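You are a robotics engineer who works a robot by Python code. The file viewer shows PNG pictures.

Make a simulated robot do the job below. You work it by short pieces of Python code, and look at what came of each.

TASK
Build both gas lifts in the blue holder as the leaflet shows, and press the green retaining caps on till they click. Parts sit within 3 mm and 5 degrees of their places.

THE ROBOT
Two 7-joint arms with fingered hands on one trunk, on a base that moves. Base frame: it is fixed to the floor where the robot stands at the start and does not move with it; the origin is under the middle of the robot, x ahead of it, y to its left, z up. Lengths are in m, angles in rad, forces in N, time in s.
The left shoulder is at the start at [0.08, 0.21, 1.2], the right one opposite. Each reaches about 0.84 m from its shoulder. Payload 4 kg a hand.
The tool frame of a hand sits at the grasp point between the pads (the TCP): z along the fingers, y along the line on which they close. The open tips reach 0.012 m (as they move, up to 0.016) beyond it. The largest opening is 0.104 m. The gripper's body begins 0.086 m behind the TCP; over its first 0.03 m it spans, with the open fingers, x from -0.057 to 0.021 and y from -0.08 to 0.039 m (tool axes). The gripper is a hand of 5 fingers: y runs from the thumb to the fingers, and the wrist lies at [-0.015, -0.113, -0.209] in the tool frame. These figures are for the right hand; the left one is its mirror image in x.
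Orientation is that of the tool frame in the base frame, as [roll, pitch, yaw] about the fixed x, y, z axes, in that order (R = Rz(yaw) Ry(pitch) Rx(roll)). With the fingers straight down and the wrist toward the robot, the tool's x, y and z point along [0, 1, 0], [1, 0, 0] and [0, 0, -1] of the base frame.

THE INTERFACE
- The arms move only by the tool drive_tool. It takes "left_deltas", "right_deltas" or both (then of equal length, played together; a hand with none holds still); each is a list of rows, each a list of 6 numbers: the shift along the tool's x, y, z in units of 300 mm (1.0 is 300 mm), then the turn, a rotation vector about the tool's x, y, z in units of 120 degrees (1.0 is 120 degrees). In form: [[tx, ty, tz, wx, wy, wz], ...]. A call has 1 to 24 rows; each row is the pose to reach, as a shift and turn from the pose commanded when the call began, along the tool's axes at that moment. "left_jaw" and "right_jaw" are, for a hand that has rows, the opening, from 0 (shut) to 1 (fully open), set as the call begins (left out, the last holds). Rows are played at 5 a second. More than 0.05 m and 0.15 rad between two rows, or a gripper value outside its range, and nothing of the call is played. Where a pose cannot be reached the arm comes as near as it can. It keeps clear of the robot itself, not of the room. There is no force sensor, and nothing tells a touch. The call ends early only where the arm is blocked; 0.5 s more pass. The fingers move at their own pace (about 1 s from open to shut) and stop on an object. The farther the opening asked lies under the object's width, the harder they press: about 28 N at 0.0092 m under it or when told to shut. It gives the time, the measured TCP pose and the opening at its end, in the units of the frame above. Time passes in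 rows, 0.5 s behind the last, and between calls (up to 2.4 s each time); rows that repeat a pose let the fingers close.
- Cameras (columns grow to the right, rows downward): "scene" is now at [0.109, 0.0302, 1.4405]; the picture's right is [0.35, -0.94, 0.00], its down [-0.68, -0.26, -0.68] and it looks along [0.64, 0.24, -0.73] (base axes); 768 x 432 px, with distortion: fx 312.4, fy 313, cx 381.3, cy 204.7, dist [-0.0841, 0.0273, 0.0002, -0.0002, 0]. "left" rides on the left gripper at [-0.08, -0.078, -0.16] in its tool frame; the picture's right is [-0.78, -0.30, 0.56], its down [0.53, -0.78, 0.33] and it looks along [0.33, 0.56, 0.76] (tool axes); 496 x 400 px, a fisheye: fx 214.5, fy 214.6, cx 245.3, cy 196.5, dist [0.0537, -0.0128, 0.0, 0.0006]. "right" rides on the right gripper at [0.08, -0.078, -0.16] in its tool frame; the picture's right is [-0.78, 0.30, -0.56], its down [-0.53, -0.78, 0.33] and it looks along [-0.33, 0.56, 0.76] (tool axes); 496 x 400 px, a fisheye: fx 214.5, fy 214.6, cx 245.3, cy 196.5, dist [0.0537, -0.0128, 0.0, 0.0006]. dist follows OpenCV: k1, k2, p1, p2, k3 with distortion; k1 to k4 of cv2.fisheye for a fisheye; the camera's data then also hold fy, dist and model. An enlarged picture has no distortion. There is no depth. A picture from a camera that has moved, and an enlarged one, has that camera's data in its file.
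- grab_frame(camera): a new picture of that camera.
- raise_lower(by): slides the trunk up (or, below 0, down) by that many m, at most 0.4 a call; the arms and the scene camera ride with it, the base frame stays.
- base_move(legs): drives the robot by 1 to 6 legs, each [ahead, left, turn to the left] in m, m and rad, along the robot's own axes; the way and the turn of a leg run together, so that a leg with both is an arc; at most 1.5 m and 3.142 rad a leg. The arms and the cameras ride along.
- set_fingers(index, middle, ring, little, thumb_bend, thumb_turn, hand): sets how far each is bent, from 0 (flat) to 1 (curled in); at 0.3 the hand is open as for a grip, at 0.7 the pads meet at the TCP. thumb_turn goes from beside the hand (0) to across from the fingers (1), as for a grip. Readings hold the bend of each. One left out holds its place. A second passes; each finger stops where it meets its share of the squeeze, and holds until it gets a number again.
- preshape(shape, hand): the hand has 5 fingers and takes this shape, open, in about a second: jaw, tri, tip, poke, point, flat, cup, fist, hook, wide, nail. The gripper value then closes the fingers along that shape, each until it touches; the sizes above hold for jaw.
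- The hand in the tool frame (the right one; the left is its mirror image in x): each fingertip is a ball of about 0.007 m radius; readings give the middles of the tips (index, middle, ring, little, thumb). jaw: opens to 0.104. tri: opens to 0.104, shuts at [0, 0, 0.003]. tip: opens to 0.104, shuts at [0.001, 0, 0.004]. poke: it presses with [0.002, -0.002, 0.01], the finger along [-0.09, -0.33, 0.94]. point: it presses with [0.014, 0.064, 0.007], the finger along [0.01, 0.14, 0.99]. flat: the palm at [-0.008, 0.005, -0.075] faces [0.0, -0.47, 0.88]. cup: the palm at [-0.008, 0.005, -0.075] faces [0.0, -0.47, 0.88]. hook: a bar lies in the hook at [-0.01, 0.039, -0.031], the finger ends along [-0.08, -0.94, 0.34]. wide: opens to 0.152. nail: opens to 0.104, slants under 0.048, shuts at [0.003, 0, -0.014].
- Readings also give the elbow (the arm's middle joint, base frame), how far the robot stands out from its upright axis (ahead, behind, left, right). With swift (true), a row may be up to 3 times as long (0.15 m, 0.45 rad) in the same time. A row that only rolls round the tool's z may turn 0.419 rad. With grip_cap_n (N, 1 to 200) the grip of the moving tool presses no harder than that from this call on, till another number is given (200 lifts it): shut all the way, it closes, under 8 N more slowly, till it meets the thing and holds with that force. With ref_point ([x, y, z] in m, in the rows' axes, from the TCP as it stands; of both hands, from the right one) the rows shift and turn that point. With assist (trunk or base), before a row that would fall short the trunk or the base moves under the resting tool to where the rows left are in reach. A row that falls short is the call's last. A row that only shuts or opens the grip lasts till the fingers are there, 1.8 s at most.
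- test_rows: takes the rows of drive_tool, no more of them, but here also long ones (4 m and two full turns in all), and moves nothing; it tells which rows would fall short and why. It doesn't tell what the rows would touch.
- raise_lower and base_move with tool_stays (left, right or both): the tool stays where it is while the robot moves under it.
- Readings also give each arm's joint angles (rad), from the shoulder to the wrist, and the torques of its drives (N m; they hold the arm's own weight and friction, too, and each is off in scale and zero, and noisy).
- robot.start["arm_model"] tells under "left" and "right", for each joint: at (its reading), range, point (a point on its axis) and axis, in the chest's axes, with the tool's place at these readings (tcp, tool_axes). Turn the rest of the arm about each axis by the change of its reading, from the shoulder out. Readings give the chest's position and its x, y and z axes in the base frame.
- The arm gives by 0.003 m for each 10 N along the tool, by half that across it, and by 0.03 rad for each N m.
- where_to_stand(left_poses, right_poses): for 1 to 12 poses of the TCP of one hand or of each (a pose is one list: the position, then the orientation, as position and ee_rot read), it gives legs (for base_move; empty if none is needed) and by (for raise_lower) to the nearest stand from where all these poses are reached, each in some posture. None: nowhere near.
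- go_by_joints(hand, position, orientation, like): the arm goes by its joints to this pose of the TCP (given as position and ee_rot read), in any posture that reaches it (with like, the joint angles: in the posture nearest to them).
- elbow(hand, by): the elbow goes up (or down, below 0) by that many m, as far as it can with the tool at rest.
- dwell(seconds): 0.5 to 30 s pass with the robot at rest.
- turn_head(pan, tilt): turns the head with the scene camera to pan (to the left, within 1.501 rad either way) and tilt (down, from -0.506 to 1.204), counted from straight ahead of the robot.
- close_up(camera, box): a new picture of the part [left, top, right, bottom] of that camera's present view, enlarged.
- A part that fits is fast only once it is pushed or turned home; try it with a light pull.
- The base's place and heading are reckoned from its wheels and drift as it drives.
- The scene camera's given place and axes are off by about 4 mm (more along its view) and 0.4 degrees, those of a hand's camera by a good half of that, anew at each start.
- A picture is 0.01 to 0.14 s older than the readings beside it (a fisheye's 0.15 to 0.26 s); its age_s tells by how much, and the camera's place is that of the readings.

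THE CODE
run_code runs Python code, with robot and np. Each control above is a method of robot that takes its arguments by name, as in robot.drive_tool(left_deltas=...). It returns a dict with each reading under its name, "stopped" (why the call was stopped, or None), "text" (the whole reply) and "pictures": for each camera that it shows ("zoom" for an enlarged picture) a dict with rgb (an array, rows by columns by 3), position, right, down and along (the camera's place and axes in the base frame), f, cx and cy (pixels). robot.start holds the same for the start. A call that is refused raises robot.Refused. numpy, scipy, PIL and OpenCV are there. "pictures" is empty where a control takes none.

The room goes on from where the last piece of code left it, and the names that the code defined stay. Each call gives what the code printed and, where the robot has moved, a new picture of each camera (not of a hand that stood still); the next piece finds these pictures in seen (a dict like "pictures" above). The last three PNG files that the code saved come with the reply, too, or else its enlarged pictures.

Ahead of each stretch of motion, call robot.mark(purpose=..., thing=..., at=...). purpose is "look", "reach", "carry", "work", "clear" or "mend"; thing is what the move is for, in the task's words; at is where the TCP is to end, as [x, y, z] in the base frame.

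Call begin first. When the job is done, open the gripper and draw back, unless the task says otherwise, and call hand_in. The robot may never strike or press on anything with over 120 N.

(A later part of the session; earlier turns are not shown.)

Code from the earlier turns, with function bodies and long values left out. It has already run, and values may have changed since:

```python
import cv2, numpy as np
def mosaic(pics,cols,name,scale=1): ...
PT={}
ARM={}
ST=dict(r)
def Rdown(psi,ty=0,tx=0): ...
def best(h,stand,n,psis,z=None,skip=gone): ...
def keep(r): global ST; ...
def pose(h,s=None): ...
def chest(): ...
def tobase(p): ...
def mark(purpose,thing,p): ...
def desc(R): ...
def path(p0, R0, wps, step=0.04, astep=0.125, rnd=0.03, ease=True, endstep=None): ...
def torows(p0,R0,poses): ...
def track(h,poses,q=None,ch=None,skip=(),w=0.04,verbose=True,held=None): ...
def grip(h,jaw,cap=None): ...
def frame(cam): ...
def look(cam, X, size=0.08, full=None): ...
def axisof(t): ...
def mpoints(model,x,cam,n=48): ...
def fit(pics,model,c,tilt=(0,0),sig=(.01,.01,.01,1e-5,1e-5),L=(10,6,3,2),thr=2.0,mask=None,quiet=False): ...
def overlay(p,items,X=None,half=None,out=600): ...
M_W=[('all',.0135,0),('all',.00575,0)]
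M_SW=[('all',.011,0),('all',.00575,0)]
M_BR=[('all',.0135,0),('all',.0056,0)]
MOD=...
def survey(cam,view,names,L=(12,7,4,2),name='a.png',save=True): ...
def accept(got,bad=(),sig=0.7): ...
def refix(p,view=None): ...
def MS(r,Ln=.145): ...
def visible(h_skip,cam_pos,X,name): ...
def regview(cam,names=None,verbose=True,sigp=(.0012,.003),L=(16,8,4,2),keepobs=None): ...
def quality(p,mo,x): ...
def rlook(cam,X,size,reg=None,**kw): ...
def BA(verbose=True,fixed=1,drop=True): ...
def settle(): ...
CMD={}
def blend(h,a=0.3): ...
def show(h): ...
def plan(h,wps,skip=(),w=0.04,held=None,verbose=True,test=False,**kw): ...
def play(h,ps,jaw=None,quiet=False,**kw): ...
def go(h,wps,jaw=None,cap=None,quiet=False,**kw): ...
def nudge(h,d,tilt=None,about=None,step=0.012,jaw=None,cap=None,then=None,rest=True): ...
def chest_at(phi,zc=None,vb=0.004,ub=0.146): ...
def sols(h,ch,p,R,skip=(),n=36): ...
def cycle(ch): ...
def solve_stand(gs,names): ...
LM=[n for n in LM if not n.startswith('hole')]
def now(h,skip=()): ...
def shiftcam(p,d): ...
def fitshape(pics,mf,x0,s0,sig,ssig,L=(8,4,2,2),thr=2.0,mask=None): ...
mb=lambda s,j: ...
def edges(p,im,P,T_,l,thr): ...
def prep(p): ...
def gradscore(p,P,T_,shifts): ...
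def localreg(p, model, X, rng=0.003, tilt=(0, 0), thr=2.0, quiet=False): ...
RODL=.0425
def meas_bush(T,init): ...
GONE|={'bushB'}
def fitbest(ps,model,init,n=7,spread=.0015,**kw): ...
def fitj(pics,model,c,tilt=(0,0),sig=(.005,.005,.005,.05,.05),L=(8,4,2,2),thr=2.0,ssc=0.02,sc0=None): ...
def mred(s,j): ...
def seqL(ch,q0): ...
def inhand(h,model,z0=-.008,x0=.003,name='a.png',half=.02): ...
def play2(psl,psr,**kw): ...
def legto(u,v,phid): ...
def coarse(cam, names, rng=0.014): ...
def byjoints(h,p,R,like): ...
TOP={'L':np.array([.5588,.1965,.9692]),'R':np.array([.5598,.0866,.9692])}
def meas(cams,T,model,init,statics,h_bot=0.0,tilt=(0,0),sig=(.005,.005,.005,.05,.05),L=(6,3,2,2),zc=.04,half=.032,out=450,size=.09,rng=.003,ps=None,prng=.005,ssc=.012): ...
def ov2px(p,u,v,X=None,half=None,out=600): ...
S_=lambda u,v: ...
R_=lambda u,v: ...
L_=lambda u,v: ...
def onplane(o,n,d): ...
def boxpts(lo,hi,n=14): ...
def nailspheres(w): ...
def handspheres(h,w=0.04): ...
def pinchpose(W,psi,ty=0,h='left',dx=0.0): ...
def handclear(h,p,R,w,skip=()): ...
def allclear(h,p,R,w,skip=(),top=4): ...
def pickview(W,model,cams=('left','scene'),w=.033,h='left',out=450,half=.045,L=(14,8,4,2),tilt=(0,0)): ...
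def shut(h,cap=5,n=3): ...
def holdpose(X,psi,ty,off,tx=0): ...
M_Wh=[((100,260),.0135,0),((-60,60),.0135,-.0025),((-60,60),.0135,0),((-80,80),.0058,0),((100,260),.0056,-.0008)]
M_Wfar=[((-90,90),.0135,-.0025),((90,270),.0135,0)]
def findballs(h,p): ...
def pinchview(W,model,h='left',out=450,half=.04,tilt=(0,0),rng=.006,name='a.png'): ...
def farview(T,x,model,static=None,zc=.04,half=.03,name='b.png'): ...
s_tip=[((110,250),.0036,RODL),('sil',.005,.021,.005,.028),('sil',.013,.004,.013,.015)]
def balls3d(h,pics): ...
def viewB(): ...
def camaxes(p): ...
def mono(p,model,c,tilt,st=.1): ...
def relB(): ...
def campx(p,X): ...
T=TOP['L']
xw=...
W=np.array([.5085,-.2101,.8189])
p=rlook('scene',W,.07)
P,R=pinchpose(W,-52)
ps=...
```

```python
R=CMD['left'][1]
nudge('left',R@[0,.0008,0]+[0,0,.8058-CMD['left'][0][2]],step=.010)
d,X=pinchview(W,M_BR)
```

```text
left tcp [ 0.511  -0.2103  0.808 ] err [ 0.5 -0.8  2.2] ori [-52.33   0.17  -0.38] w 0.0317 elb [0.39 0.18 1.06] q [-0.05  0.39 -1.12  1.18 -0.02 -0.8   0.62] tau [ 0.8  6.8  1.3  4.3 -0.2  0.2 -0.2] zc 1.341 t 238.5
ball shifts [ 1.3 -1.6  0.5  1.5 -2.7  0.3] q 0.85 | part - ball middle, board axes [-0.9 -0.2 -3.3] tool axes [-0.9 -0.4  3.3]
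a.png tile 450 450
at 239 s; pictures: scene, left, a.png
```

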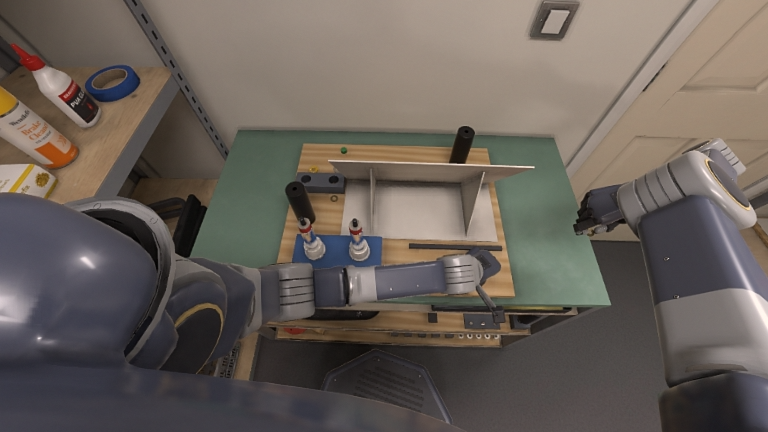

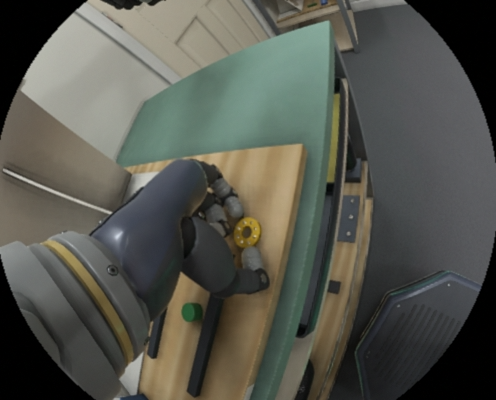

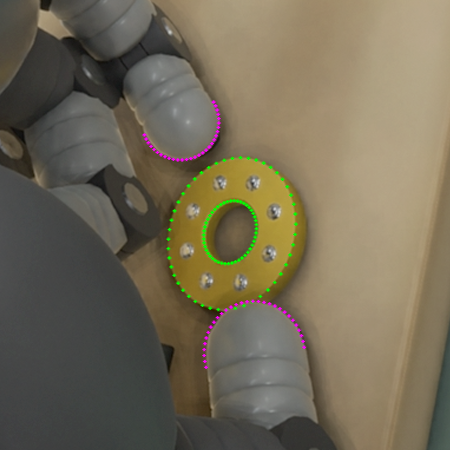

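```python
mark('reach','yellow bearing',CMD['left'][0])
p0,R0=CMD['left'];p1=p0+R0@[-.001,0,0]
play('left',[(p1,R0)]*3,jaw=0.0,grip_cap_n=5)
print(np.array(ST['left_fingertips'])[[0,4]].ravel())
if 0.014<ST['left_grip_width']<0.028:
    mark('carry','yellow bearing',p1+[0,0,.032])
    go('left',[(p1+[0,0,.032],None)],step=.008)
    settle();show('left')
    M_BRh=[((100,260),.0135,0),((-60,60),.0135,-.0045),((-60,60),.0135,0),('all',.0056,0)]
    x,p=inhand('left',M_BRh,z0=-.010,x0=.002)
```

```text
left tcp [ 0.5109 -0.2103  0.8074] err [ 1.1 -0.2  1.6] ori [-52.21   0.29  -0.38] w 0.0232 elb [0.39 0.18 1.06] q [-0.05  0.39 -1.12  1.18 -0.02 -0.8   0.63] tau [-0.4  7.5  1.1  5.  -0.   0.3 -0. ] zc 1.341 t 239.6
[-0.003   0.0178 -0.0147 -0.0012 -0.0185 -0.0161]
left tcp [ 0.5096 -0.2107  0.8378] err [-0.2 -0.6  0. ] ori [-52.21   0.29  -0.38] w 0.0189 elb [0.39 0.18 1.06] q [-0.03  0.39 -1.11  1.28  0.   -0.9   0.59] tau [ 0.3  8.   1.7  5.  -0.2  0.8 -0. ] zc 1.341 t 241.3
left tcp [ 0.5095 -0.2107  0.8375] err [-0.3 -0.6 -0.3] ori [-52.21   0.29  -0.38] w 0.0189 elb [0.39 0.18 1.06] q [-0.03  0.39 -1.11  1.28  0.   -0.9   0.59] tau [ 0.5  8.   1.7  5.8 -0.3  0.8  0. ] zc 1.341 t 241.8
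in tool [-4.4 -1.7 -9.7] axis in tool [-0.079  0.122 -0.989] score [1.85] w 0.0189
a.png tile 400 400
at 242 s; pictures: scene, left, a.png
```

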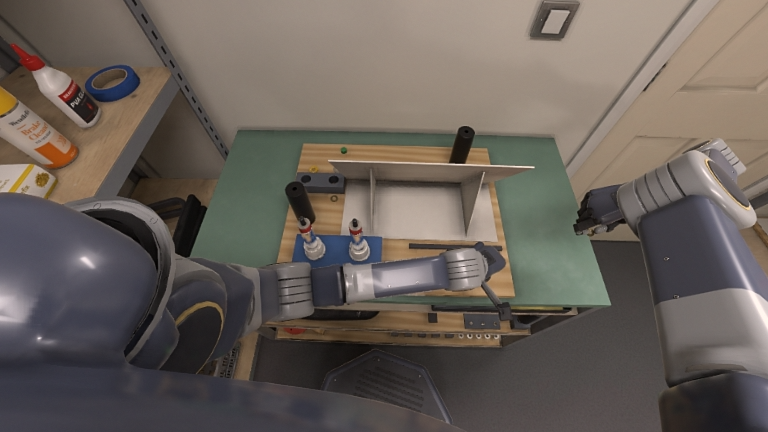

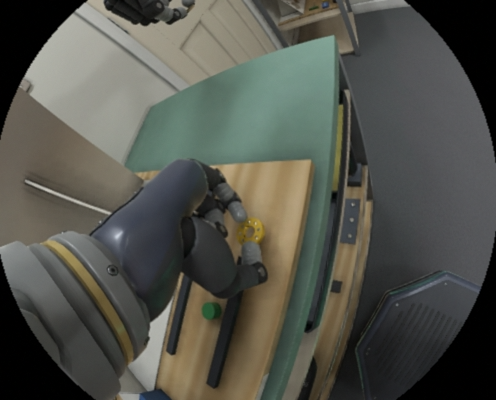

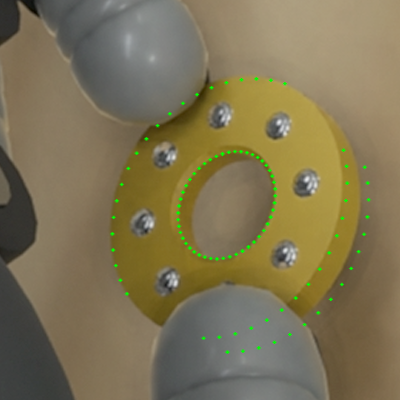

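```python
LM=[n for n in LM if n!='brA'] if not isinstance(LM,dict) else {k:v for k,v in LM.items() if k!='brA'}
T=TOP['R'];offB=np.array([-.002,-.0008,-.0085])
P,R=holdpose(T+[0,0,RODL+.004+.011],-70,0,offB);print(P)
p0=CMD['left'][0]
ps=plan('left',[(p0+[0,.01,.10],None),(np.array([.535,-.02,1.045]),R),(P+[0,0,.022],R),(P,R)],w=.019,held=[[*offB,.014]])
mark('carry','yellow bearing',P)
play('left',ps);settle();show('left')
tp,tR=pose('left')
M_BRh=[((100,260),.0135,0),((-60,60),.0135,-.004),((-60,60),.0135,0),('all',.0057,0)]
s_rodw=[('sil',.005,.024,.005,.034),((-70,70),.0135,.0205),('sil',.013,.004,.013,.015),('sil',.014,-.05,.014,-.004)]
xw,bot,ps=meas(['left','scene'],T,M_BRh,tp+tR@offB,[s_rodw,s_rodw],.004,sig=(.005,.005,.005,.15,.15),prng=.004)
pf=farview(T,xw,[((-90,90),.0135,-.004),((90,270),.0135,0)])
```

```text
[0.562  0.0865 1.0182]
rows 13 maxerr 0.0001 arm 0.085 liftL hand 0.011 liftR held 0.001 liftR end q [ 1.11  0.18 -0.9   2.06  0.74 -1.77 -0.83] elbow [0.303 0.24  1.044]
left tcp [0.5609 0.0867 1.02  ] err [-1.   0.2  1.8] ori [-70.09  -0.    -0.26] w 0.0187 elb [0.3  0.24 1.04] q [ 1.09  0.17 -0.86  2.07  0.74 -1.79 -0.83] tau [-0.2  4.   0.4  3.5  0.7  0.6 -0. ] zc 1.340 t 244.8
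left tcp [0.5609 0.0867 1.02  ] err [-1.   0.2  1.8] ori [-70.09   0.    -0.15] w 0.0187 elb [0.3  0.24 1.04] q [ 1.08  0.17 -0.87  2.07  0.73 -1.79 -0.83] tau [0.2 4.  0.8 4.1 0.7 0.6 0. ] zc 1.339 t 245.3
local left [-0.8  0.4 -0.5] q 0.59
local scene [-0.5  0.1 -0.3] q 0.61
ray gap [0.01 0.01] fit [0.556  0.0869 1.0282] tilt [-5.  -2.3] scale [-0.025 -0.023] score [2.58 2.97] | bottom - rod tip (mm) [-3.41  0.48 12.47]
a.png tile 450 450
local right [-2.8  0.8  2.1] q 0.91
b.png tile 400 400
at 245 s; pictures: scene, left, a.png, b.png
```

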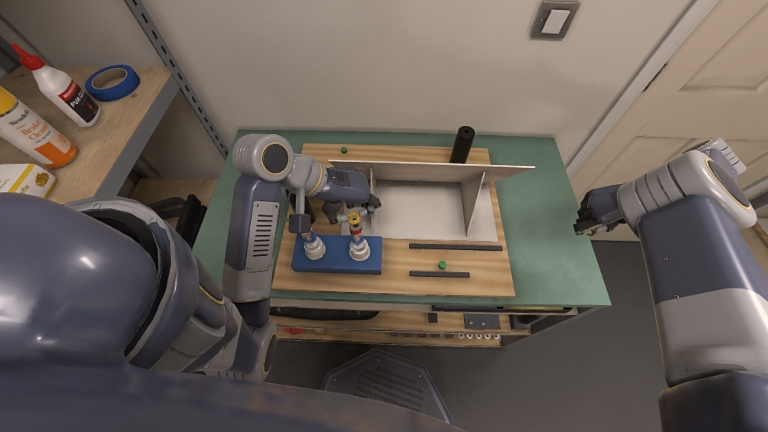

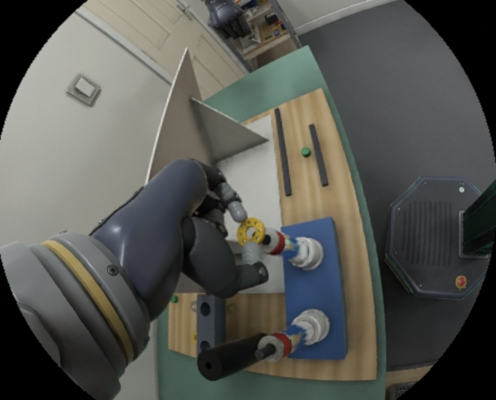

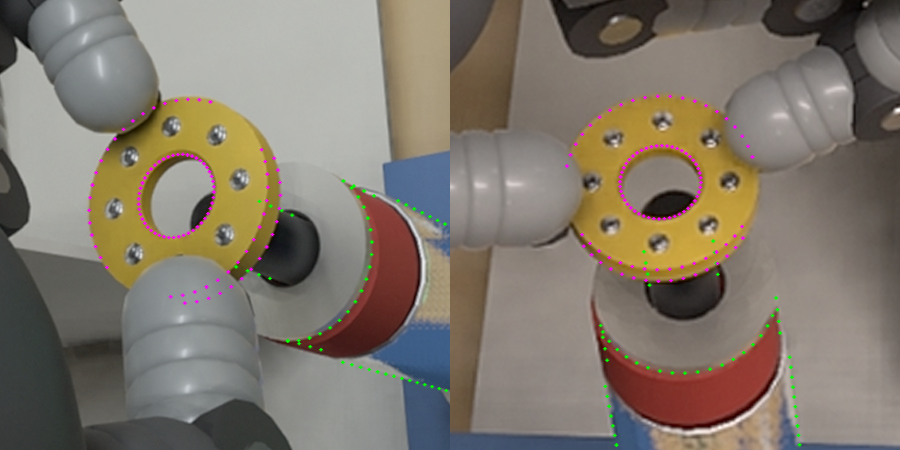

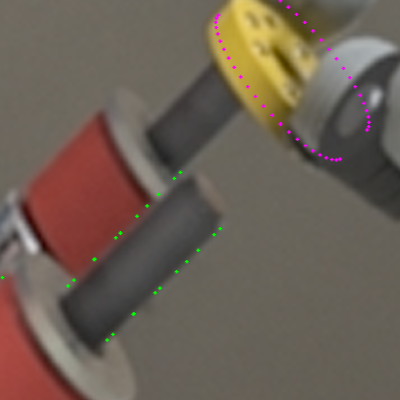

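```python
nudge('left',[.0030,-.0005,-.007],tilt=xw[3:5]*.8,about=bot)
xw,bot,ps=meas(['left','scene'],T,M_BRh,xw[:3]+[.003,-.0005,-.007],[s_rodw,s_rodw],.004,sig=(.005,.005,.005,.15,.15),prng=.003)
M_BRfar=[((-90,90),.0135,-.004),((90,270),.0135,0)]
pf=farview(T,xw,M_BRfar)
```

```text
left tcp [0.5626 0.0858 1.0111] err [-1.9  0.   0.2] ori [-70.04  -4.07  -0.61] w 0.0187 elb [0.31 0.25 1.04] q [ 1.07  0.2  -0.85  2.    0.79 -1.79 -0.81] tau [ 0.6  4.4  0.5  4.3  0.8  0.6 -0. ] zc 1.339 t 247.1
local left [1.1 0.2 0.4] q 0.61
local scene [-0.5  0.  -0.3] q 0.64
ray gap [0.09 0.09] fit [0.5586 0.0865 1.0215] tilt [-1.  -0.4] scale [-0.024 -0.027] score [2.61 3.04] | bottom - rod tip (mm) [-1.17 -0.07  5.8 ]
a.png tile 450 450
local right [-2.7  0.8  2. ] q 0.86
b.png tile 400 400
at 247 s; pictures: scene, left, a.png, b.png
```

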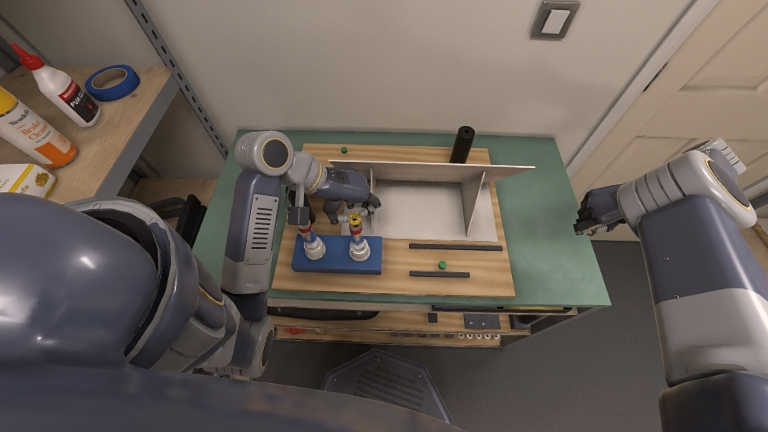

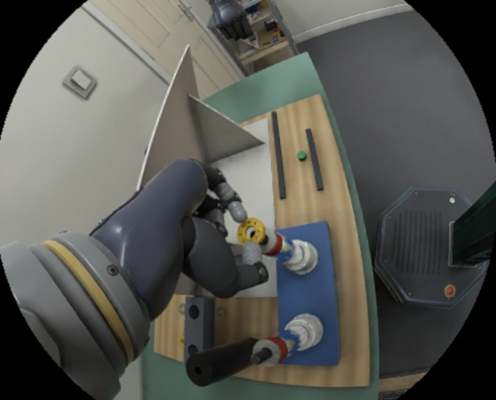

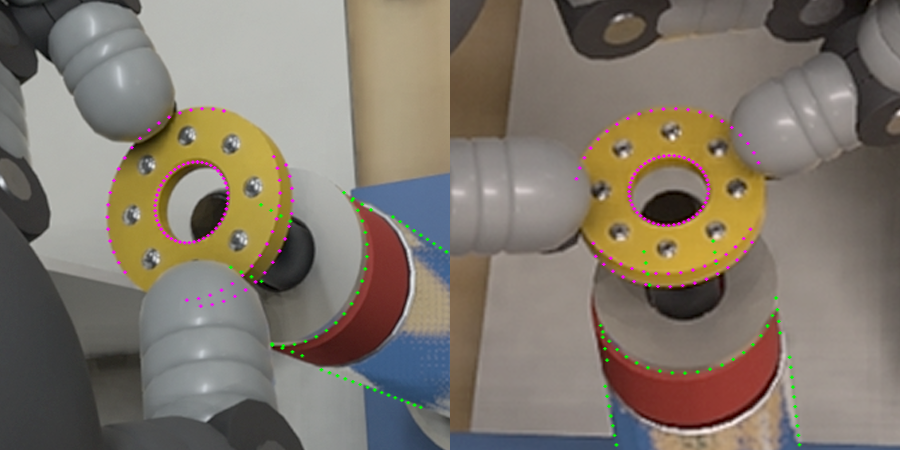

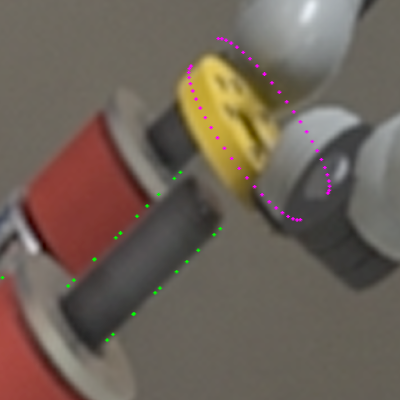

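```python
nudge('left',[.0009,0,-.002],then=[0,0,-.010],step=.004)
s_tipw=[((110,250),.0036,.0425),('sil',.013,.004,.013,.015),((-70,70),.0135,.0205)]
xw,bot,ps=meas(['left','scene'],T,M_BRh,xw[:3]+[.001,0,-.012],[s_tipw,s_tipw],.004,sig=(.005,.005,.005,.15,.15),prng=.003)
pf=farview(T,xw,M_BRfar)
```

```text
left tcp [0.565  0.0857 0.9988] err [-0.4 -0.1 -0.1] ori [-70.05  -3.95  -0.61] w 0.0187 elb [0.3  0.24 1.04] q [ 1.08  0.17 -0.85  1.97  0.76 -1.76 -0.86] tau [ 0.4  3.9  0.5  4.7  0.8  0.5 -0. ] zc 1.339 t 248.9
local left [1.3 0.9 0.3] q 0.57
local scene [ 0.3 -0.5  0.1] q 0.73
ray gap [0.3 0.3] fit [0.5597 0.0861 1.0077] tilt [-0.8 -0.6] scale [-0.024 -0.005] score [2.48 3.1 ] | bottom - rod tip (mm) [-0.08 -0.47 -8.02]
a.png tile 450 450
local right [-2.2  0.7  1.8] q 0.68
b.png tile 400 400
at 249 s; pictures: scene, left, a.png, b.png
```

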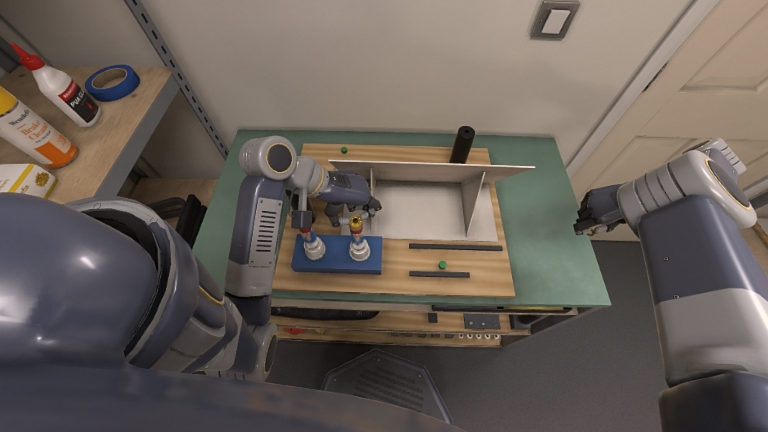

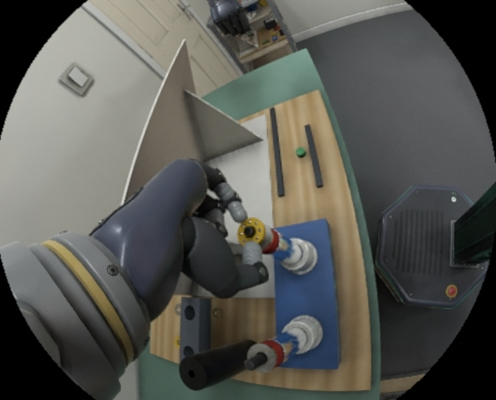

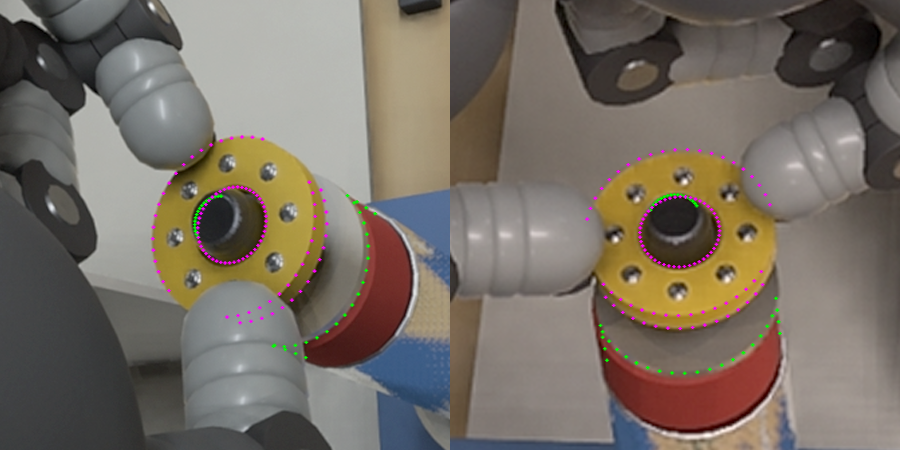

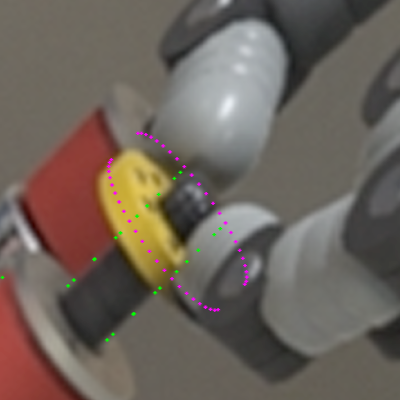

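```python
nudge('left',[0,0,-.007],step=.006,rest=False)
mark('clear','yellow bearing',CMD['left'][0])
grip('left',0.31)
W=PT['brB'].copy()
p=rlook('scene',W,.07)
mosaic([overlay(p,[(M_BR,[*W,0,0])],W,.035,out=450),overlay(look('scene',T+[0,0,.03],.09),[],T+[0,0,.03],.035,out=450)],2,'a.png')
c0,Rc0=chest();print(c0)
for dz in (0,-.05,-.10):
  for psi in (-55,-70,-85):
    P,R=pinchpose(W,psi)
    if dz==0: print(psi,P,allclear('left',P,R,.031))
    ps=path(*CMD['left'],[(CMD['left'][0]*[1,1,0]+[0,0,1.06],None),(np.array([.62,.24,1.07]),R),(np.array([.74,.27,1.03]),R),(P+[0,0,.09],R),(P,R)])
    print(dz,psi,end=' ');track('left',ps,ch=(c0+[0,0,dz],Rc0),skip=tuple(GONE),w=.031)
```

```text
left tcp [0.5641 0.0859 0.9914] err [-1.3  0.  -0.5] ori [-70.04  -4.07  -0.66] w 0.0187 elb [0.3  0.23 1.04] q [ 1.09  0.14 -0.85  1.96  0.75 -1.75 -0.89] tau [ 0.7  3.8  0.4  4.3  0.8  0.5 -0. ] zc 1.339 t 249.6
left tcp [0.5641 0.086  0.9915] err [-1.4  0.2 -0.4] ori [-70.05  -3.95  -0.61] w 0.0324 elb [0.3  0.23 1.04] q [ 1.09  0.14 -0.85  1.96  0.75 -1.75 -0.89] tau [ 0.3  3.9  0.6  4.4  0.8  0.5 -0.1] zc 1.339 t 250.9
[[-0.0017, 0.0229, -0.0145], [0.0078, -0.0041, -0.0472], [0.025, -0.0061, -0.0592], [0.0374, -0.009, -0.0644], [-0.002, -0.0249, -0.015]]
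scene reg [-0.2 -0.   0.1 -0.   0.6 -0. ] tubeB:0.3 capA:0.2 capB:0.3
a.png tile 450 450
[0.1522 0.0216 1.3392]
-55 [0.8398 0.2541 0.8083] stand -1.5#42 tubeA 16.4#66 screen 83.2#7 foot 83.5#7
0 -55 rows 17 maxerr 0.0143 arm 0.075 tubeA hand -0.002 stand held 9.000 None end q [ 0.59  1.   -0.47  0.03  1.23 -0.93 -1.69] elbow [0.514 0.282 1.163]
-70 [0.8401 0.2536 0.8083] stand 10.4#46 tubeA 40.2#66 screen 71.4#7 foot 71.9#7
0 -70 rows 17 maxerr 0.0350 arm 0.085 tubeA hand 0.006 liftR held 9.000 None end q [ 0.59  1.02 -0.53  0.03  1.26 -1.06 -1.87] elbow [0.518 0.284 1.169]
-85 [0.8402 0.2531 0.8083] stand 19.3#46 screen 61.6#7 foot 62.8#7 tubeA 69.6#66
0 -85 rows 17 maxerr 0.0549 arm 0.094 tubeA hand 0.006 liftR held 9.000 None end q [ 0.58  1.05 -0.64  0.03  1.3  -1.17 -2.05] elbow [0.523 0.284 1.175]
-0.05 -55 rows 17 maxerr 0.0001 arm 0.067 tubeA hand -0.002 stand held 9.000 None end q [ 0.65  0.99 -0.54  0.23  1.19 -1.05 -1.52] elbow [0.508 0.297 1.112]
-0.05 -70 rows 17 maxerr 0.0155 arm 0.080 tubeA hand 0.006 liftR held 9.000 None end q [ 0.6   1.1  -0.58  0.03  1.28 -1.16 -1.81] elbow [0.529 0.29  1.138]
-0.05 -85 rows 17 maxerr 0.0363 arm 0.087 tubeA hand 0.006 liftR held 9.000 None end q [ 0.58  1.12 -0.7   0.03  1.35 -1.27 -1.99] elbow [0.533 0.289 1.145]
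-0.1 -55 rows 17 maxerr 0.0001 arm 0.054 tubeA hand -0.002 stand held 9.000 None end q [ 0.75  0.96 -0.64  0.51  1.15 -1.16 -1.32] elbow [0.491 0.317 1.054]
-0.1 -70 rows 17 maxerr 0.0001 arm 0.063 liftL hand 0.006 liftR held 9.000 None end q [ 0.61  1.16 -0.64  0.08  1.31 -1.25 -1.73] elbow [0.536 0.298 1.105]
-0.1 -85 rows 17 maxerr 0.0206 arm 0.068 liftL hand 0.006 liftR held 9.000 None end q [ 0.59  1.19 -0.76  0.03  1.4  -1.36 -1.94] elbow [0.542 0.294 1.116]
at 251 s; pictures: scene, left, a.png
```

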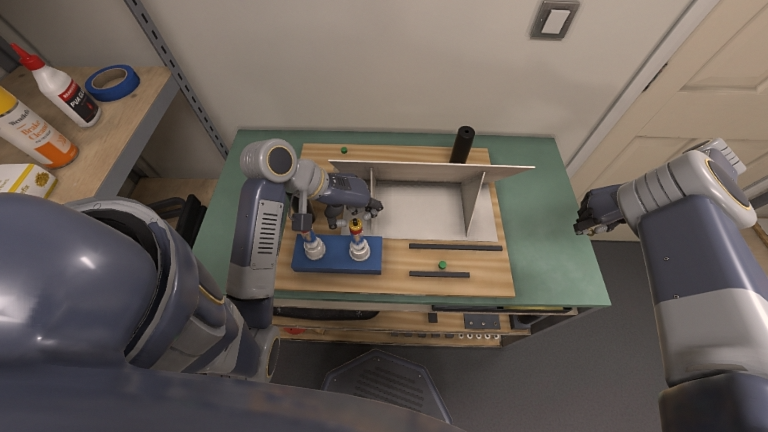

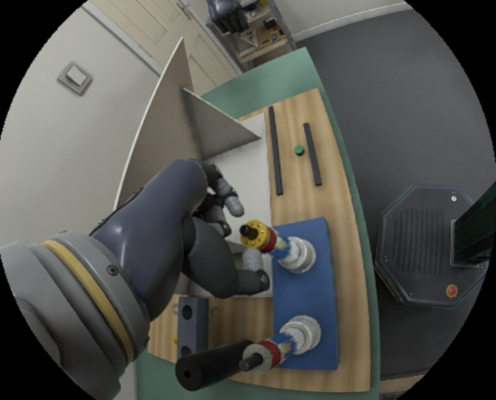

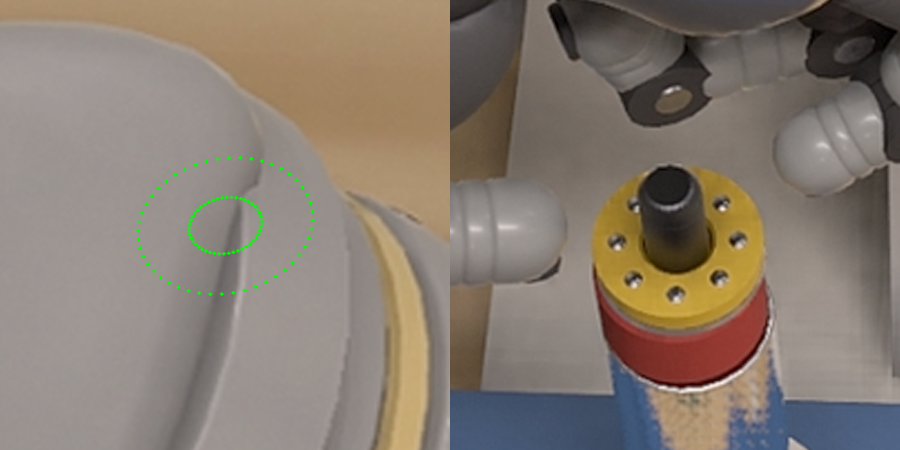

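```python
print(ARM['left']['lim'].T)
for du,dz in ((0,-.10),(0,-.12),(0,-.14),(.02,-.08),(.04,-.06)):
  ch=(c0+[du,0,dz],Rc0);print('---',du,dz)
  for n,psi in (('brB',-66),('brB',-70),('wC',-66),('wC',-72)):
    P,R=pinchpose(PT[n],psi)
    if dz==-.10: print(n,psi,allclear('left',P,R,.031))
    ps=path(*CMD['left'],[(CMD['left'][0]*[1,1,0]+[0,0,1.06],None),(np.array([.62,.24,1.07]),R),(np.array([.74,.27,1.03]),R),(P+[0,0,.09],R),(P+[0,0,-.003],R)])
    print(n,psi,end=' ');o=track('left',ps,ch=ch,skip=tuple(GONE),w=.031)
    if n=='brB' and psi==-66:
      for psi2 in (-70,-45):
        P2,R2=holdpose(TOP['L']+[0,0,RODL-.012],psi2,0,offB)
        ps2=path(P,R,[(P+[0,0,.09],R),(np.array([.74,.27,1.03]),R),(P2+[0,0,.05],R2),(P2,R2)])
        print('   back',psi2,end=' ');o2=track('left',ps2,q=o[-1][4],ch=ch,skip=tuple(GONE),w=.02)
```

```text
[[-1.8675 -1.1519 -2.5656  0.0349 -2.8623 -2.0071 -3.002 ]
 [ 1.8675  2.1642  2.5656  2.5656  2.8623  2.0071  3.002 ]]
--- 0 -0.1
brB -66 stand 7.3#42 tubeA 33.0#66 screen 74.4#7 foot 74.8#7
brB -66 rows 18 maxerr 0.0001 arm 0.060 liftL hand 0.005 liftR held 9.000 None end q [ 0.66  1.09 -0.64  0.22  1.27 -1.23 -1.61] elbow [0.521 0.306 1.087]
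   back -70 rows 15 maxerr 0.0001 arm 0.067 liftL hand -0.008 liftL held 9.000 None end q [ 1.42  0.57 -0.87  2.05  1.23 -1.94 -0.76] elbow [0.335 0.343 0.98 ]
   back -45 rows 14 maxerr 0.0000 arm 0.068 liftL hand -0.008 liftL held 9.000 None end q [ 1.47  0.41 -0.88  2.23  0.94 -1.9  -0.48] elbow [0.312 0.307 0.96 ]
brB -70 stand 10.4#46 tubeA 40.2#66 screen 71.4#7 foot 71.9#7
brB -70 rows 18 maxerr 0.0001 arm 0.063 liftL hand 0.005 liftR held 9.000 None end q [ 0.6   1.17 -0.64  0.04  1.32 -1.24 -1.75] elbow [0.538 0.295 1.108]
wC -66 stand 12.3#42 tubeA 24.1#66 screen 38.3#0 foot 38.9#0
wC -66 rows 18 maxerr 0.0001 arm 0.035 tubeA hand 0.005 liftR held 9.000 None end q [ 0.58  1.02 -0.67  0.38  1.24 -1.16 -1.43] elbow [0.519 0.284 1.07 ]
wC -72 stand 16.9#42 tubeA 26.5#66 screen 36.1#0 foot 36.7#0
wC -72 rows 18 maxerr 0.0001 arm 0.037 liftL hand 0.005 liftR held 9.000 None end q [ 0.52  1.1  -0.67  0.2   1.31 -1.2  -1.6 ] elbow [0.535 0.274 1.09 ]
--- 0 -0.12
brB -66 rows 18 maxerr 0.0001 arm 0.058 liftL hand 0.005 liftR held 9.000 None end q [ 0.7   1.08 -0.68  0.34  1.27 -1.27 -1.53] elbow [0.515 0.316 1.064]
   back -70 rows 15 maxerr 0.0001 arm 0.066 liftL hand -0.008 liftL held 9.000 None end q [ 1.4   0.65 -0.85  2.06  1.31 -1.94 -0.68] elbow [0.347 0.359 0.972]
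   back -45 rows 14 maxerr 0.0001 arm 0.066 liftL hand -0.008 liftL held 9.000 None end q [ 1.45  0.52 -0.87  2.24  1.04 -1.9  -0.37] elbow [0.326 0.334 0.953]
brB -70 rows 18 maxerr 0.0001 arm 0.056 liftL hand 0.005 liftR held 9.000 None end q [ 0.66  1.13 -0.68  0.22  1.3  -1.29 -1.64] elbow [0.527 0.309 1.078]
wC -66 rows 18 maxerr 0.0001 arm 0.029 tubeA hand 0.005 liftR held 9.000 None end q [ 0.62  1.02 -0.71  0.47  1.24 -1.2  -1.36] elbow [0.516 0.293 1.05 ]
wC -72 rows 18 maxerr 0.0001 arm 0.030 liftL hand 0.005 liftR held 9.000 None end q [ 0.57  1.09 -0.71  0.32  1.3  -1.24 -1.51] elbow [0.53  0.285 1.067]
--- 0 -0.14
brB -66 rows 18 maxerr 0.0000 arm 0.055 tubeA hand 0.005 liftR held 9.000 None end q [ 0.74  1.08 -0.71  0.43  1.27 -1.3  -1.47] elbow [0.511 0.323 1.044]
   back -70 rows 15 maxerr 0.0001 arm 0.065 tubeA hand -0.008 liftL held 9.000 None end q [ 1.38  0.73 -0.83  2.06  1.38 -1.94 -0.61] elbow [0.36  0.375 0.966]
   back -45 rows 14 maxerr 0.0001 arm 0.066 tubeA hand -0.008 liftL held 9.000 None end q [ 1.43  0.63 -0.84  2.24  1.13 -1.91 -0.27] elbow [0.341 0.358 0.95 ]
brB -70 rows 18 maxerr 0.0001 arm 0.056 liftL hand 0.005 liftR held 9.000 None end q [ 0.7   1.12 -0.71  0.33  1.3  -1.33 -1.57] elbow [0.521 0.318 1.056]
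wC -66 rows 18 maxerr 0.0000 arm 0.022 tubeA hand 0.005 liftR held 9.000 None end q [ 0.65  1.03 -0.73  0.54  1.24 -1.23 -1.3 ] elbow [0.514 0.3   1.033]
wC -72 rows 18 maxerr 0.0001 arm 0.028 tubeA hand 0.005 liftR held 9.000 None end q [ 0.6   1.09 -0.74  0.41  1.3  -1.28 -1.45] elbow [0.527 0.294 1.047]
--- 0.02 -0.08
brB -66 rows 18 maxerr 0.0001 arm 0.065 liftL hand 0.005 liftR held 9.000 None end q [ 0.73  0.99 -0.68  0.37  1.25 -1.22 -1.57] elbow [0.518 0.315 1.082]
   back -70 rows 15 maxerr 0.0001 arm 0.072 liftL hand -0.008 liftL held 9.000 None end q [ 1.54  0.45 -0.96  2.11  1.16 -1.96 -0.84] elbow [0.327 0.32  0.985]
   back -45 rows 14 maxerr 0.0000 arm 0.072 liftL hand -0.008 liftL held 9.000 None end q [ 1.61  0.24 -0.95  2.28  0.85 -1.93 -0.62] elbow [0.305 0.264 0.966]
brB -70 rows 18 maxerr 0.0001 arm 0.066 liftL hand 0.005 liftR held 9.000 None end q [ 0.69  1.04 -0.68  0.26  1.29 -1.24 -1.68] elbow [0.531 0.31  1.094]
wC -66 rows 18 maxerr 0.0001 arm 0.035 tubeA hand 0.005 liftR held 9.000 None end q [ 0.64  0.93 -0.71  0.49  1.23 -1.15 -1.4 ] elbow [0.518 0.292 1.069]
wC -72 rows 18 maxerr 0.0001 arm 0.041 liftL hand 0.005 liftR held 9.000 None end q [ 0.59  1.   -0.71  0.36  1.29 -1.19 -1.55] elbow [0.533 0.286 1.084]
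--- 0.04 -0.06
brB -66 rows 18 maxerr 0.0001 arm 0.068 tubeA hand 0.005 liftR held 9.000 None end q [ 0.79  0.91 -0.72  0.47  1.25 -1.2  -1.56] elbow [0.518 0.32  1.083]
   back -70 rows 15 maxerr 0.0001 arm 0.077 liftL hand -0.008 liftL held 9.000 None end q [ 1.72  0.32 -1.08  2.15  1.08 -2.   -0.96] elbow [0.32  0.289 0.992]
   back -45 rows 14 maxerr 0.0000 arm 0.077 liftL hand -0.008 liftL held 9.000 None end q [ 1.77  0.02 -1.    2.32  0.7  -1.99 -0.85] elbow [0.308 0.198 0.979]
brB -70 rows 18 maxerr 0.0001 arm 0.071 liftL hand 0.005 liftR held 9.000 None end q [ 0.75  0.95 -0.72  0.39  1.29 -1.23 -1.65] elbow [0.529 0.318 1.092]
wC -66 rows 18 maxerr 0.0001 arm 0.037 tubeA hand 0.005 liftR held 9.000 None end q [ 0.69  0.85 -0.75  0.58  1.22 -1.13 -1.39] elbow [0.519 0.298 1.072]
wC -72 rows 18 maxerr 0.0001 arm 0.045 tubeA hand 0.005 liftR held 9.000 None end q [ 0.65  0.91 -0.76  0.47  1.28 -1.17 -1.53] elbow [0.533 0.294 1.084]
at 251 s; pictures: none, as the robot has not moved
```

```python
W=PT['brB'].copy();P,R=pinchpose(W,-66)
p0=CMD['left'][0]
ps=plan('left',[(p0*[1,1,0]+[0,0,1.062],None),(np.array([.60,.25,1.075]),R),(np.array([.74,.275,1.05]),R),(P+[-.003,.003,.175],R)],w=.031,test=True)
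o=track('left',ps,skip=tuple(GONE),w=.031,verbose=False)
for dz in (-.035,-.07,-.105):
    track('left',[(ps[-1][0]+[0,0,dz],R)],q=o[-1][4],ch=(c0+[0,0,dz],Rc0),skip=tuple(GONE),w=.031)
pr,Rr=pose('right');track('right',[(pr+[0,0,-.105],Rr)],ch=(c0+[0,0,-.105],Rc0),skip=tuple(GONE),w=.014)
H=handspheres('right',.014);print('right lowest',((H[:,:3]@Rr.T+pr)[:,2]-H[:,3]).min()-.105)
```

```text
rows 15 maxerr 0.0001 arm 0.115 liftL hand 0.005 liftR held 9.000 None end q [ 0.76  1.07 -0.61  0.57  1.16 -1.4  -1.38] elbow [0.507 0.328 1.181]
every row is in reach
rows 1 maxerr 0.0000 arm 0.119 liftL hand 0.111 stand held 9.000 None end q [ 0.76  1.07 -0.61  0.57  1.16 -1.4  -1.38] elbow [0.507 0.328 1.146]
rows 1 maxerr 0.0000 arm 0.096 liftL hand 0.077 stand held 9.000 None end q [ 0.76  1.07 -0.61  0.57  1.16 -1.4  -1.38] elbow [0.507 0.328 1.111]
rows 1 maxerr 0.0000 arm 0.077 liftL hand 0.044 stand held 9.000 None end q [ 0.76  1.07 -0.61  0.57  1.16 -1.4  -1.38] elbow [0.507 0.328 1.076]
rows 1 maxerr 0.0000 arm 0.156 screen hand 0.116 rail2 held 9.000 None end q [ 0.16  1.36  1.98  0.42 -1.52 -1.76 -2.6 ] elbow [ 0.44  -0.314  1.177]
right lowest 0.8614381337311087
at 251 s; pictures: scene
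```

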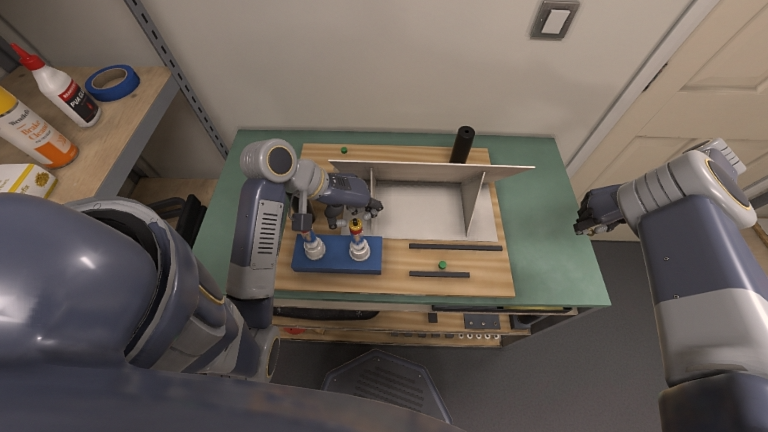

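```python
print([('%.3f'%k[2][0],k[2][1]) for k in o])
if min(k[2][0] for k in o[3:])>.02:
    mark('reach','yellow bearing',P)
    play('left',ps,jaw=.30)
    keep(robot.raise_lower(by=-.105))
    for h in ('left','right'): CMD[h]=(CMD[h][0]+[0,0,-.105],CMD[h][1]);show(h)
    settle()
    d,X=pinchview(W,M_BR,half=.05)
```

```text
[('0.005', 'liftR'), ('0.035', 'screen'), ('0.040', 'screen'), ('0.038', 'screen'), ('0.041', 'screen'), ('0.052', 'screen'), ('0.061', 'screen'), ('0.060', 'screen'), ('0.071', 'screen'), ('0.092', 'screen'), ('0.106', 'tubeA'), ('0.107', 'tubeA'), ('0.117', 'tubeA'), ('0.126', 'tubeA'), ('0.132', 'tubeA')]
left tcp [0.8398 0.2586 0.9838] err [2.8 1.9 0.5] ori [-66.02   0.    -0.03] w 0.0319 elb [0.5  0.34 1.19] q [ 0.82  1.09 -0.77  0.6   1.3  -1.37 -1.35] tau [ 1.  15.1  2.2  4.4  0.8  0.3 -0. ] zc 1.340 t 254.4
left tcp [0.8362 0.2597 0.8797] err [-0.8  3.   1.4] ori [-66.02  -0.    -0.09] w 0.0319 elb [0.5  0.35 1.08] q [ 0.82  1.08 -0.77  0.6   1.29 -1.37 -1.35] tau [ 0.  15.2  2.3  4.   1.   0.3 -0. ] zc 1.235 t 256.2
right tcp [ 0.5765 -0.4258  0.8578] err [ 1.5 -0.8  2.8] ori [97.97  0.17  0.15] w 0.0141 elb [ 0.44 -0.31  1.18] q [ 0.14  1.36  1.98  0.46 -1.52 -1.76 -2.62] tau [ 0.8 19.3 -1.7 -1.   0.3 -0.7  0.1] zc 1.235 t 256.2
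ball shifts [-0.2 -0.8  0.7  0.5 -1.3  0.2] q 1.00 | part - ball middle, board axes [  3.8  -6.4 -74.2] tool axes [ 0.9  7.3 74.2]
a.png tile 450 450
at 257 s; pictures: scene, right, left, a.png
```

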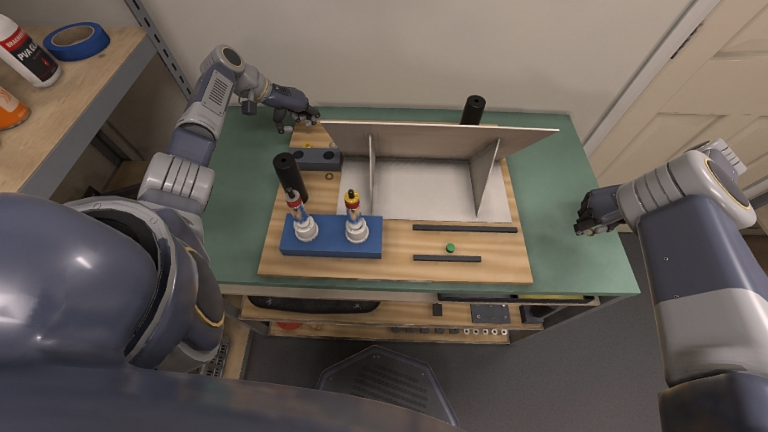

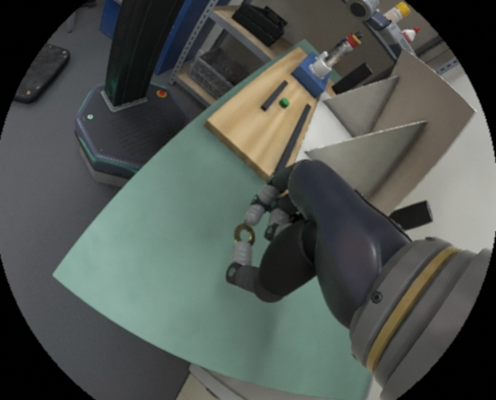

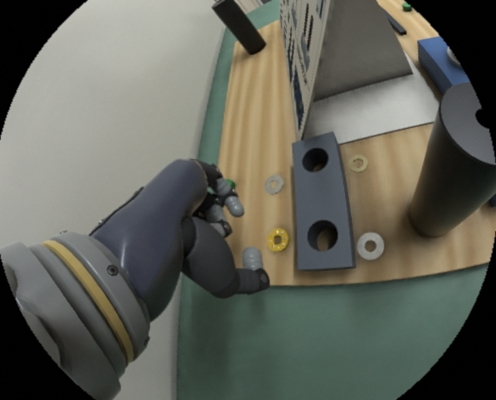

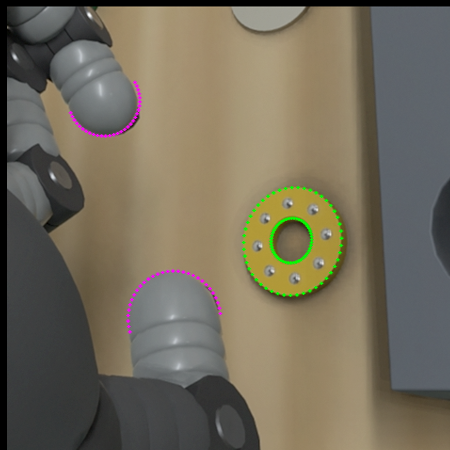

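```python
print(LM)
reg=regview('left')
PIC_BL={}
for n,mo in (('wD',M_W),('swA',M_SW),('wC',M_W),('brB',M_BR)):
    p=rlook('left',PT[n],.09,reg=reg);PIC_BL[n]=p
    x=fit([p],mo,PT[n],sig=(.02,.02,1e-5,1e-5,1e-5),L=(10,5,2,2));print(n,x[:3]-PT[n])
mosaic([overlay(PIC_BL[n],[(MOD.get(n,M_W),[*PT[n],0,0])],PT[n],.04,out=450) for n in ('wD','swA','wC')],3,'b.png')
nudge('left',[d[0]+.0003,d[1]+.0003,.832-CMD['left'][0][2]],step=.025)
d,X=pinchview(W,M_BR)
```

```text
['wC', 'wD', 'swA', 'brB', 'tubeA', 'tubeB', 'capA', 'capB']
left reg [-0.1  0.4 -1.   0.8  0.8  0.8] wC:0.2 wD:0.7 swA:0.3 brB:0.3
fit [0.7368 0.2689 0.8153] tilt deg [-0.  0.] inl 80/96 med 0.62
wD [ 0. -0.  0.]
fit [0.7365 0.1767 0.8163] tilt deg [0. 0.] inl 85/96 med 0.37
swA [0.     0.0001 0.    ]
fit [0.8448 0.1797 0.816 ] tilt deg [-0.  0.] inl 85/96 med 0.50
wC [-0. -0.  0.]
fit [0.8382 0.253  0.8182] tilt deg [-0.  0.] inl 67/96 med 0.48
brB [0.     0.0001 0.    ]
b.png tile 450 450
left tcp [0.8404 0.2512 0.8336] err [-0.8  0.7  1.6] ori [-66.02  -0.    -0.09] w 0.0319 elb [0.51 0.33 1.08] q [ 0.75  1.06 -0.75  0.46  1.3  -1.28 -1.46] tau [ 0.7 15.9  2.   4.4  0.9  0.1  0. ] zc 1.235 t 258.9
ball shifts [-0.2 -0.8  0.7  1.1 -1.4 -0. ] q 0.92 | part - ball middle, board axes [  1.    0.6 -29.5] tool axes [ 1.1 -0.2 29.5]
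a.png tile 450 450
at 259 s; pictures: scene, left, b.png, a.png
```

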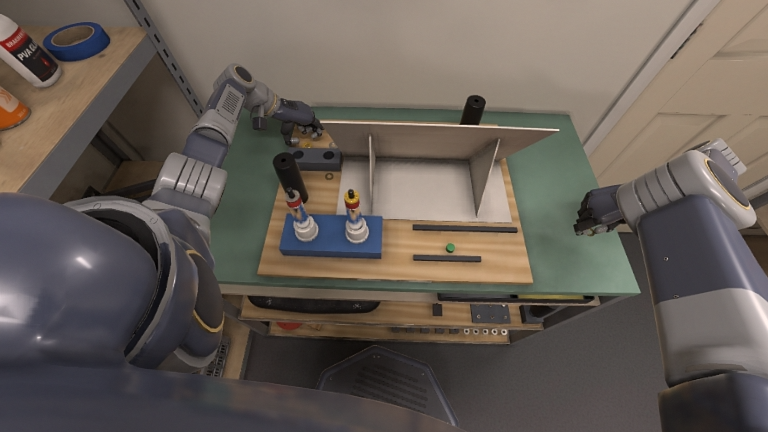

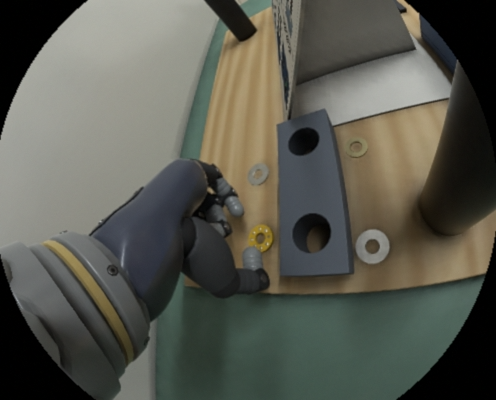

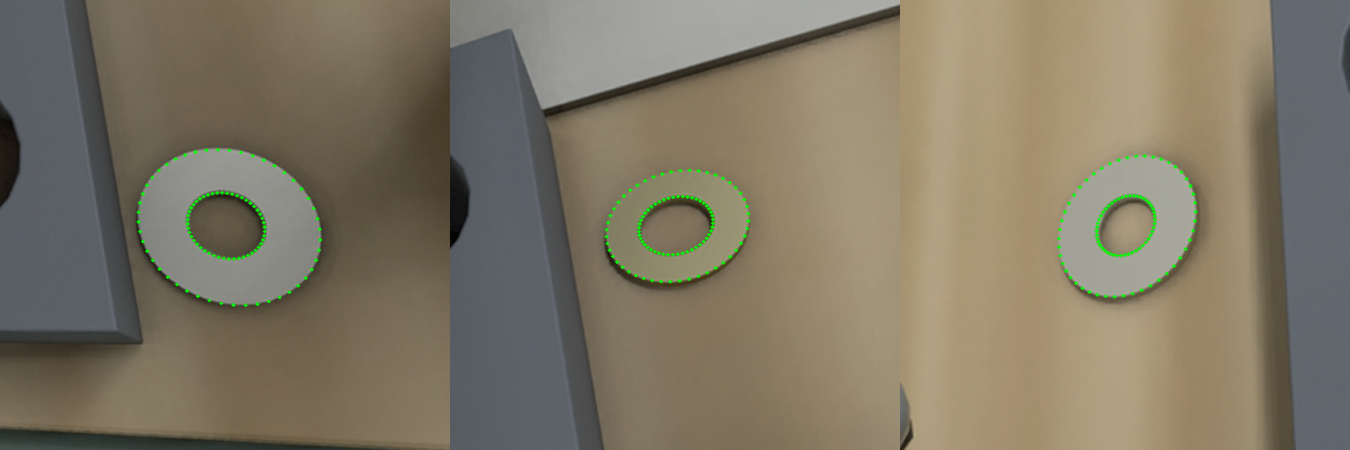

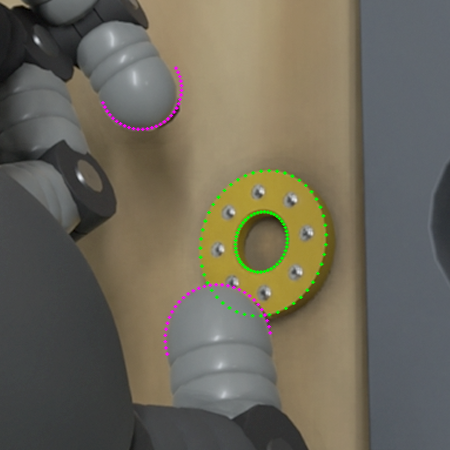

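```python
nudge('left',[0,0,.8050-CMD['left'][0][2]],step=.010)
d,X=pinchview(W,M_BR)
```

```text
left tcp [0.8413 0.2525 0.8089] err [0.2 1.9 3.9] ori [-66.02   0.    -0.21] w 0.0308 elb [0.51 0.32 1.08] q [ 0.7   1.07 -0.72  0.32  1.31 -1.24 -1.56] tau [ 0.7 13.9  1.1  3.8  0.6 -0.1 -0.1] zc 1.235 t 260.9
ball shifts [-0.3 -0.1  0.3  0.8 -1.1 -0. ] q 0.85 | part - ball middle, board axes [ 0.4 -1.3 -5.2] tool axes [-0.2  1.4  5.2]
a.png tile 450 450
at 261 s; pictures: scene, left, a.png
```

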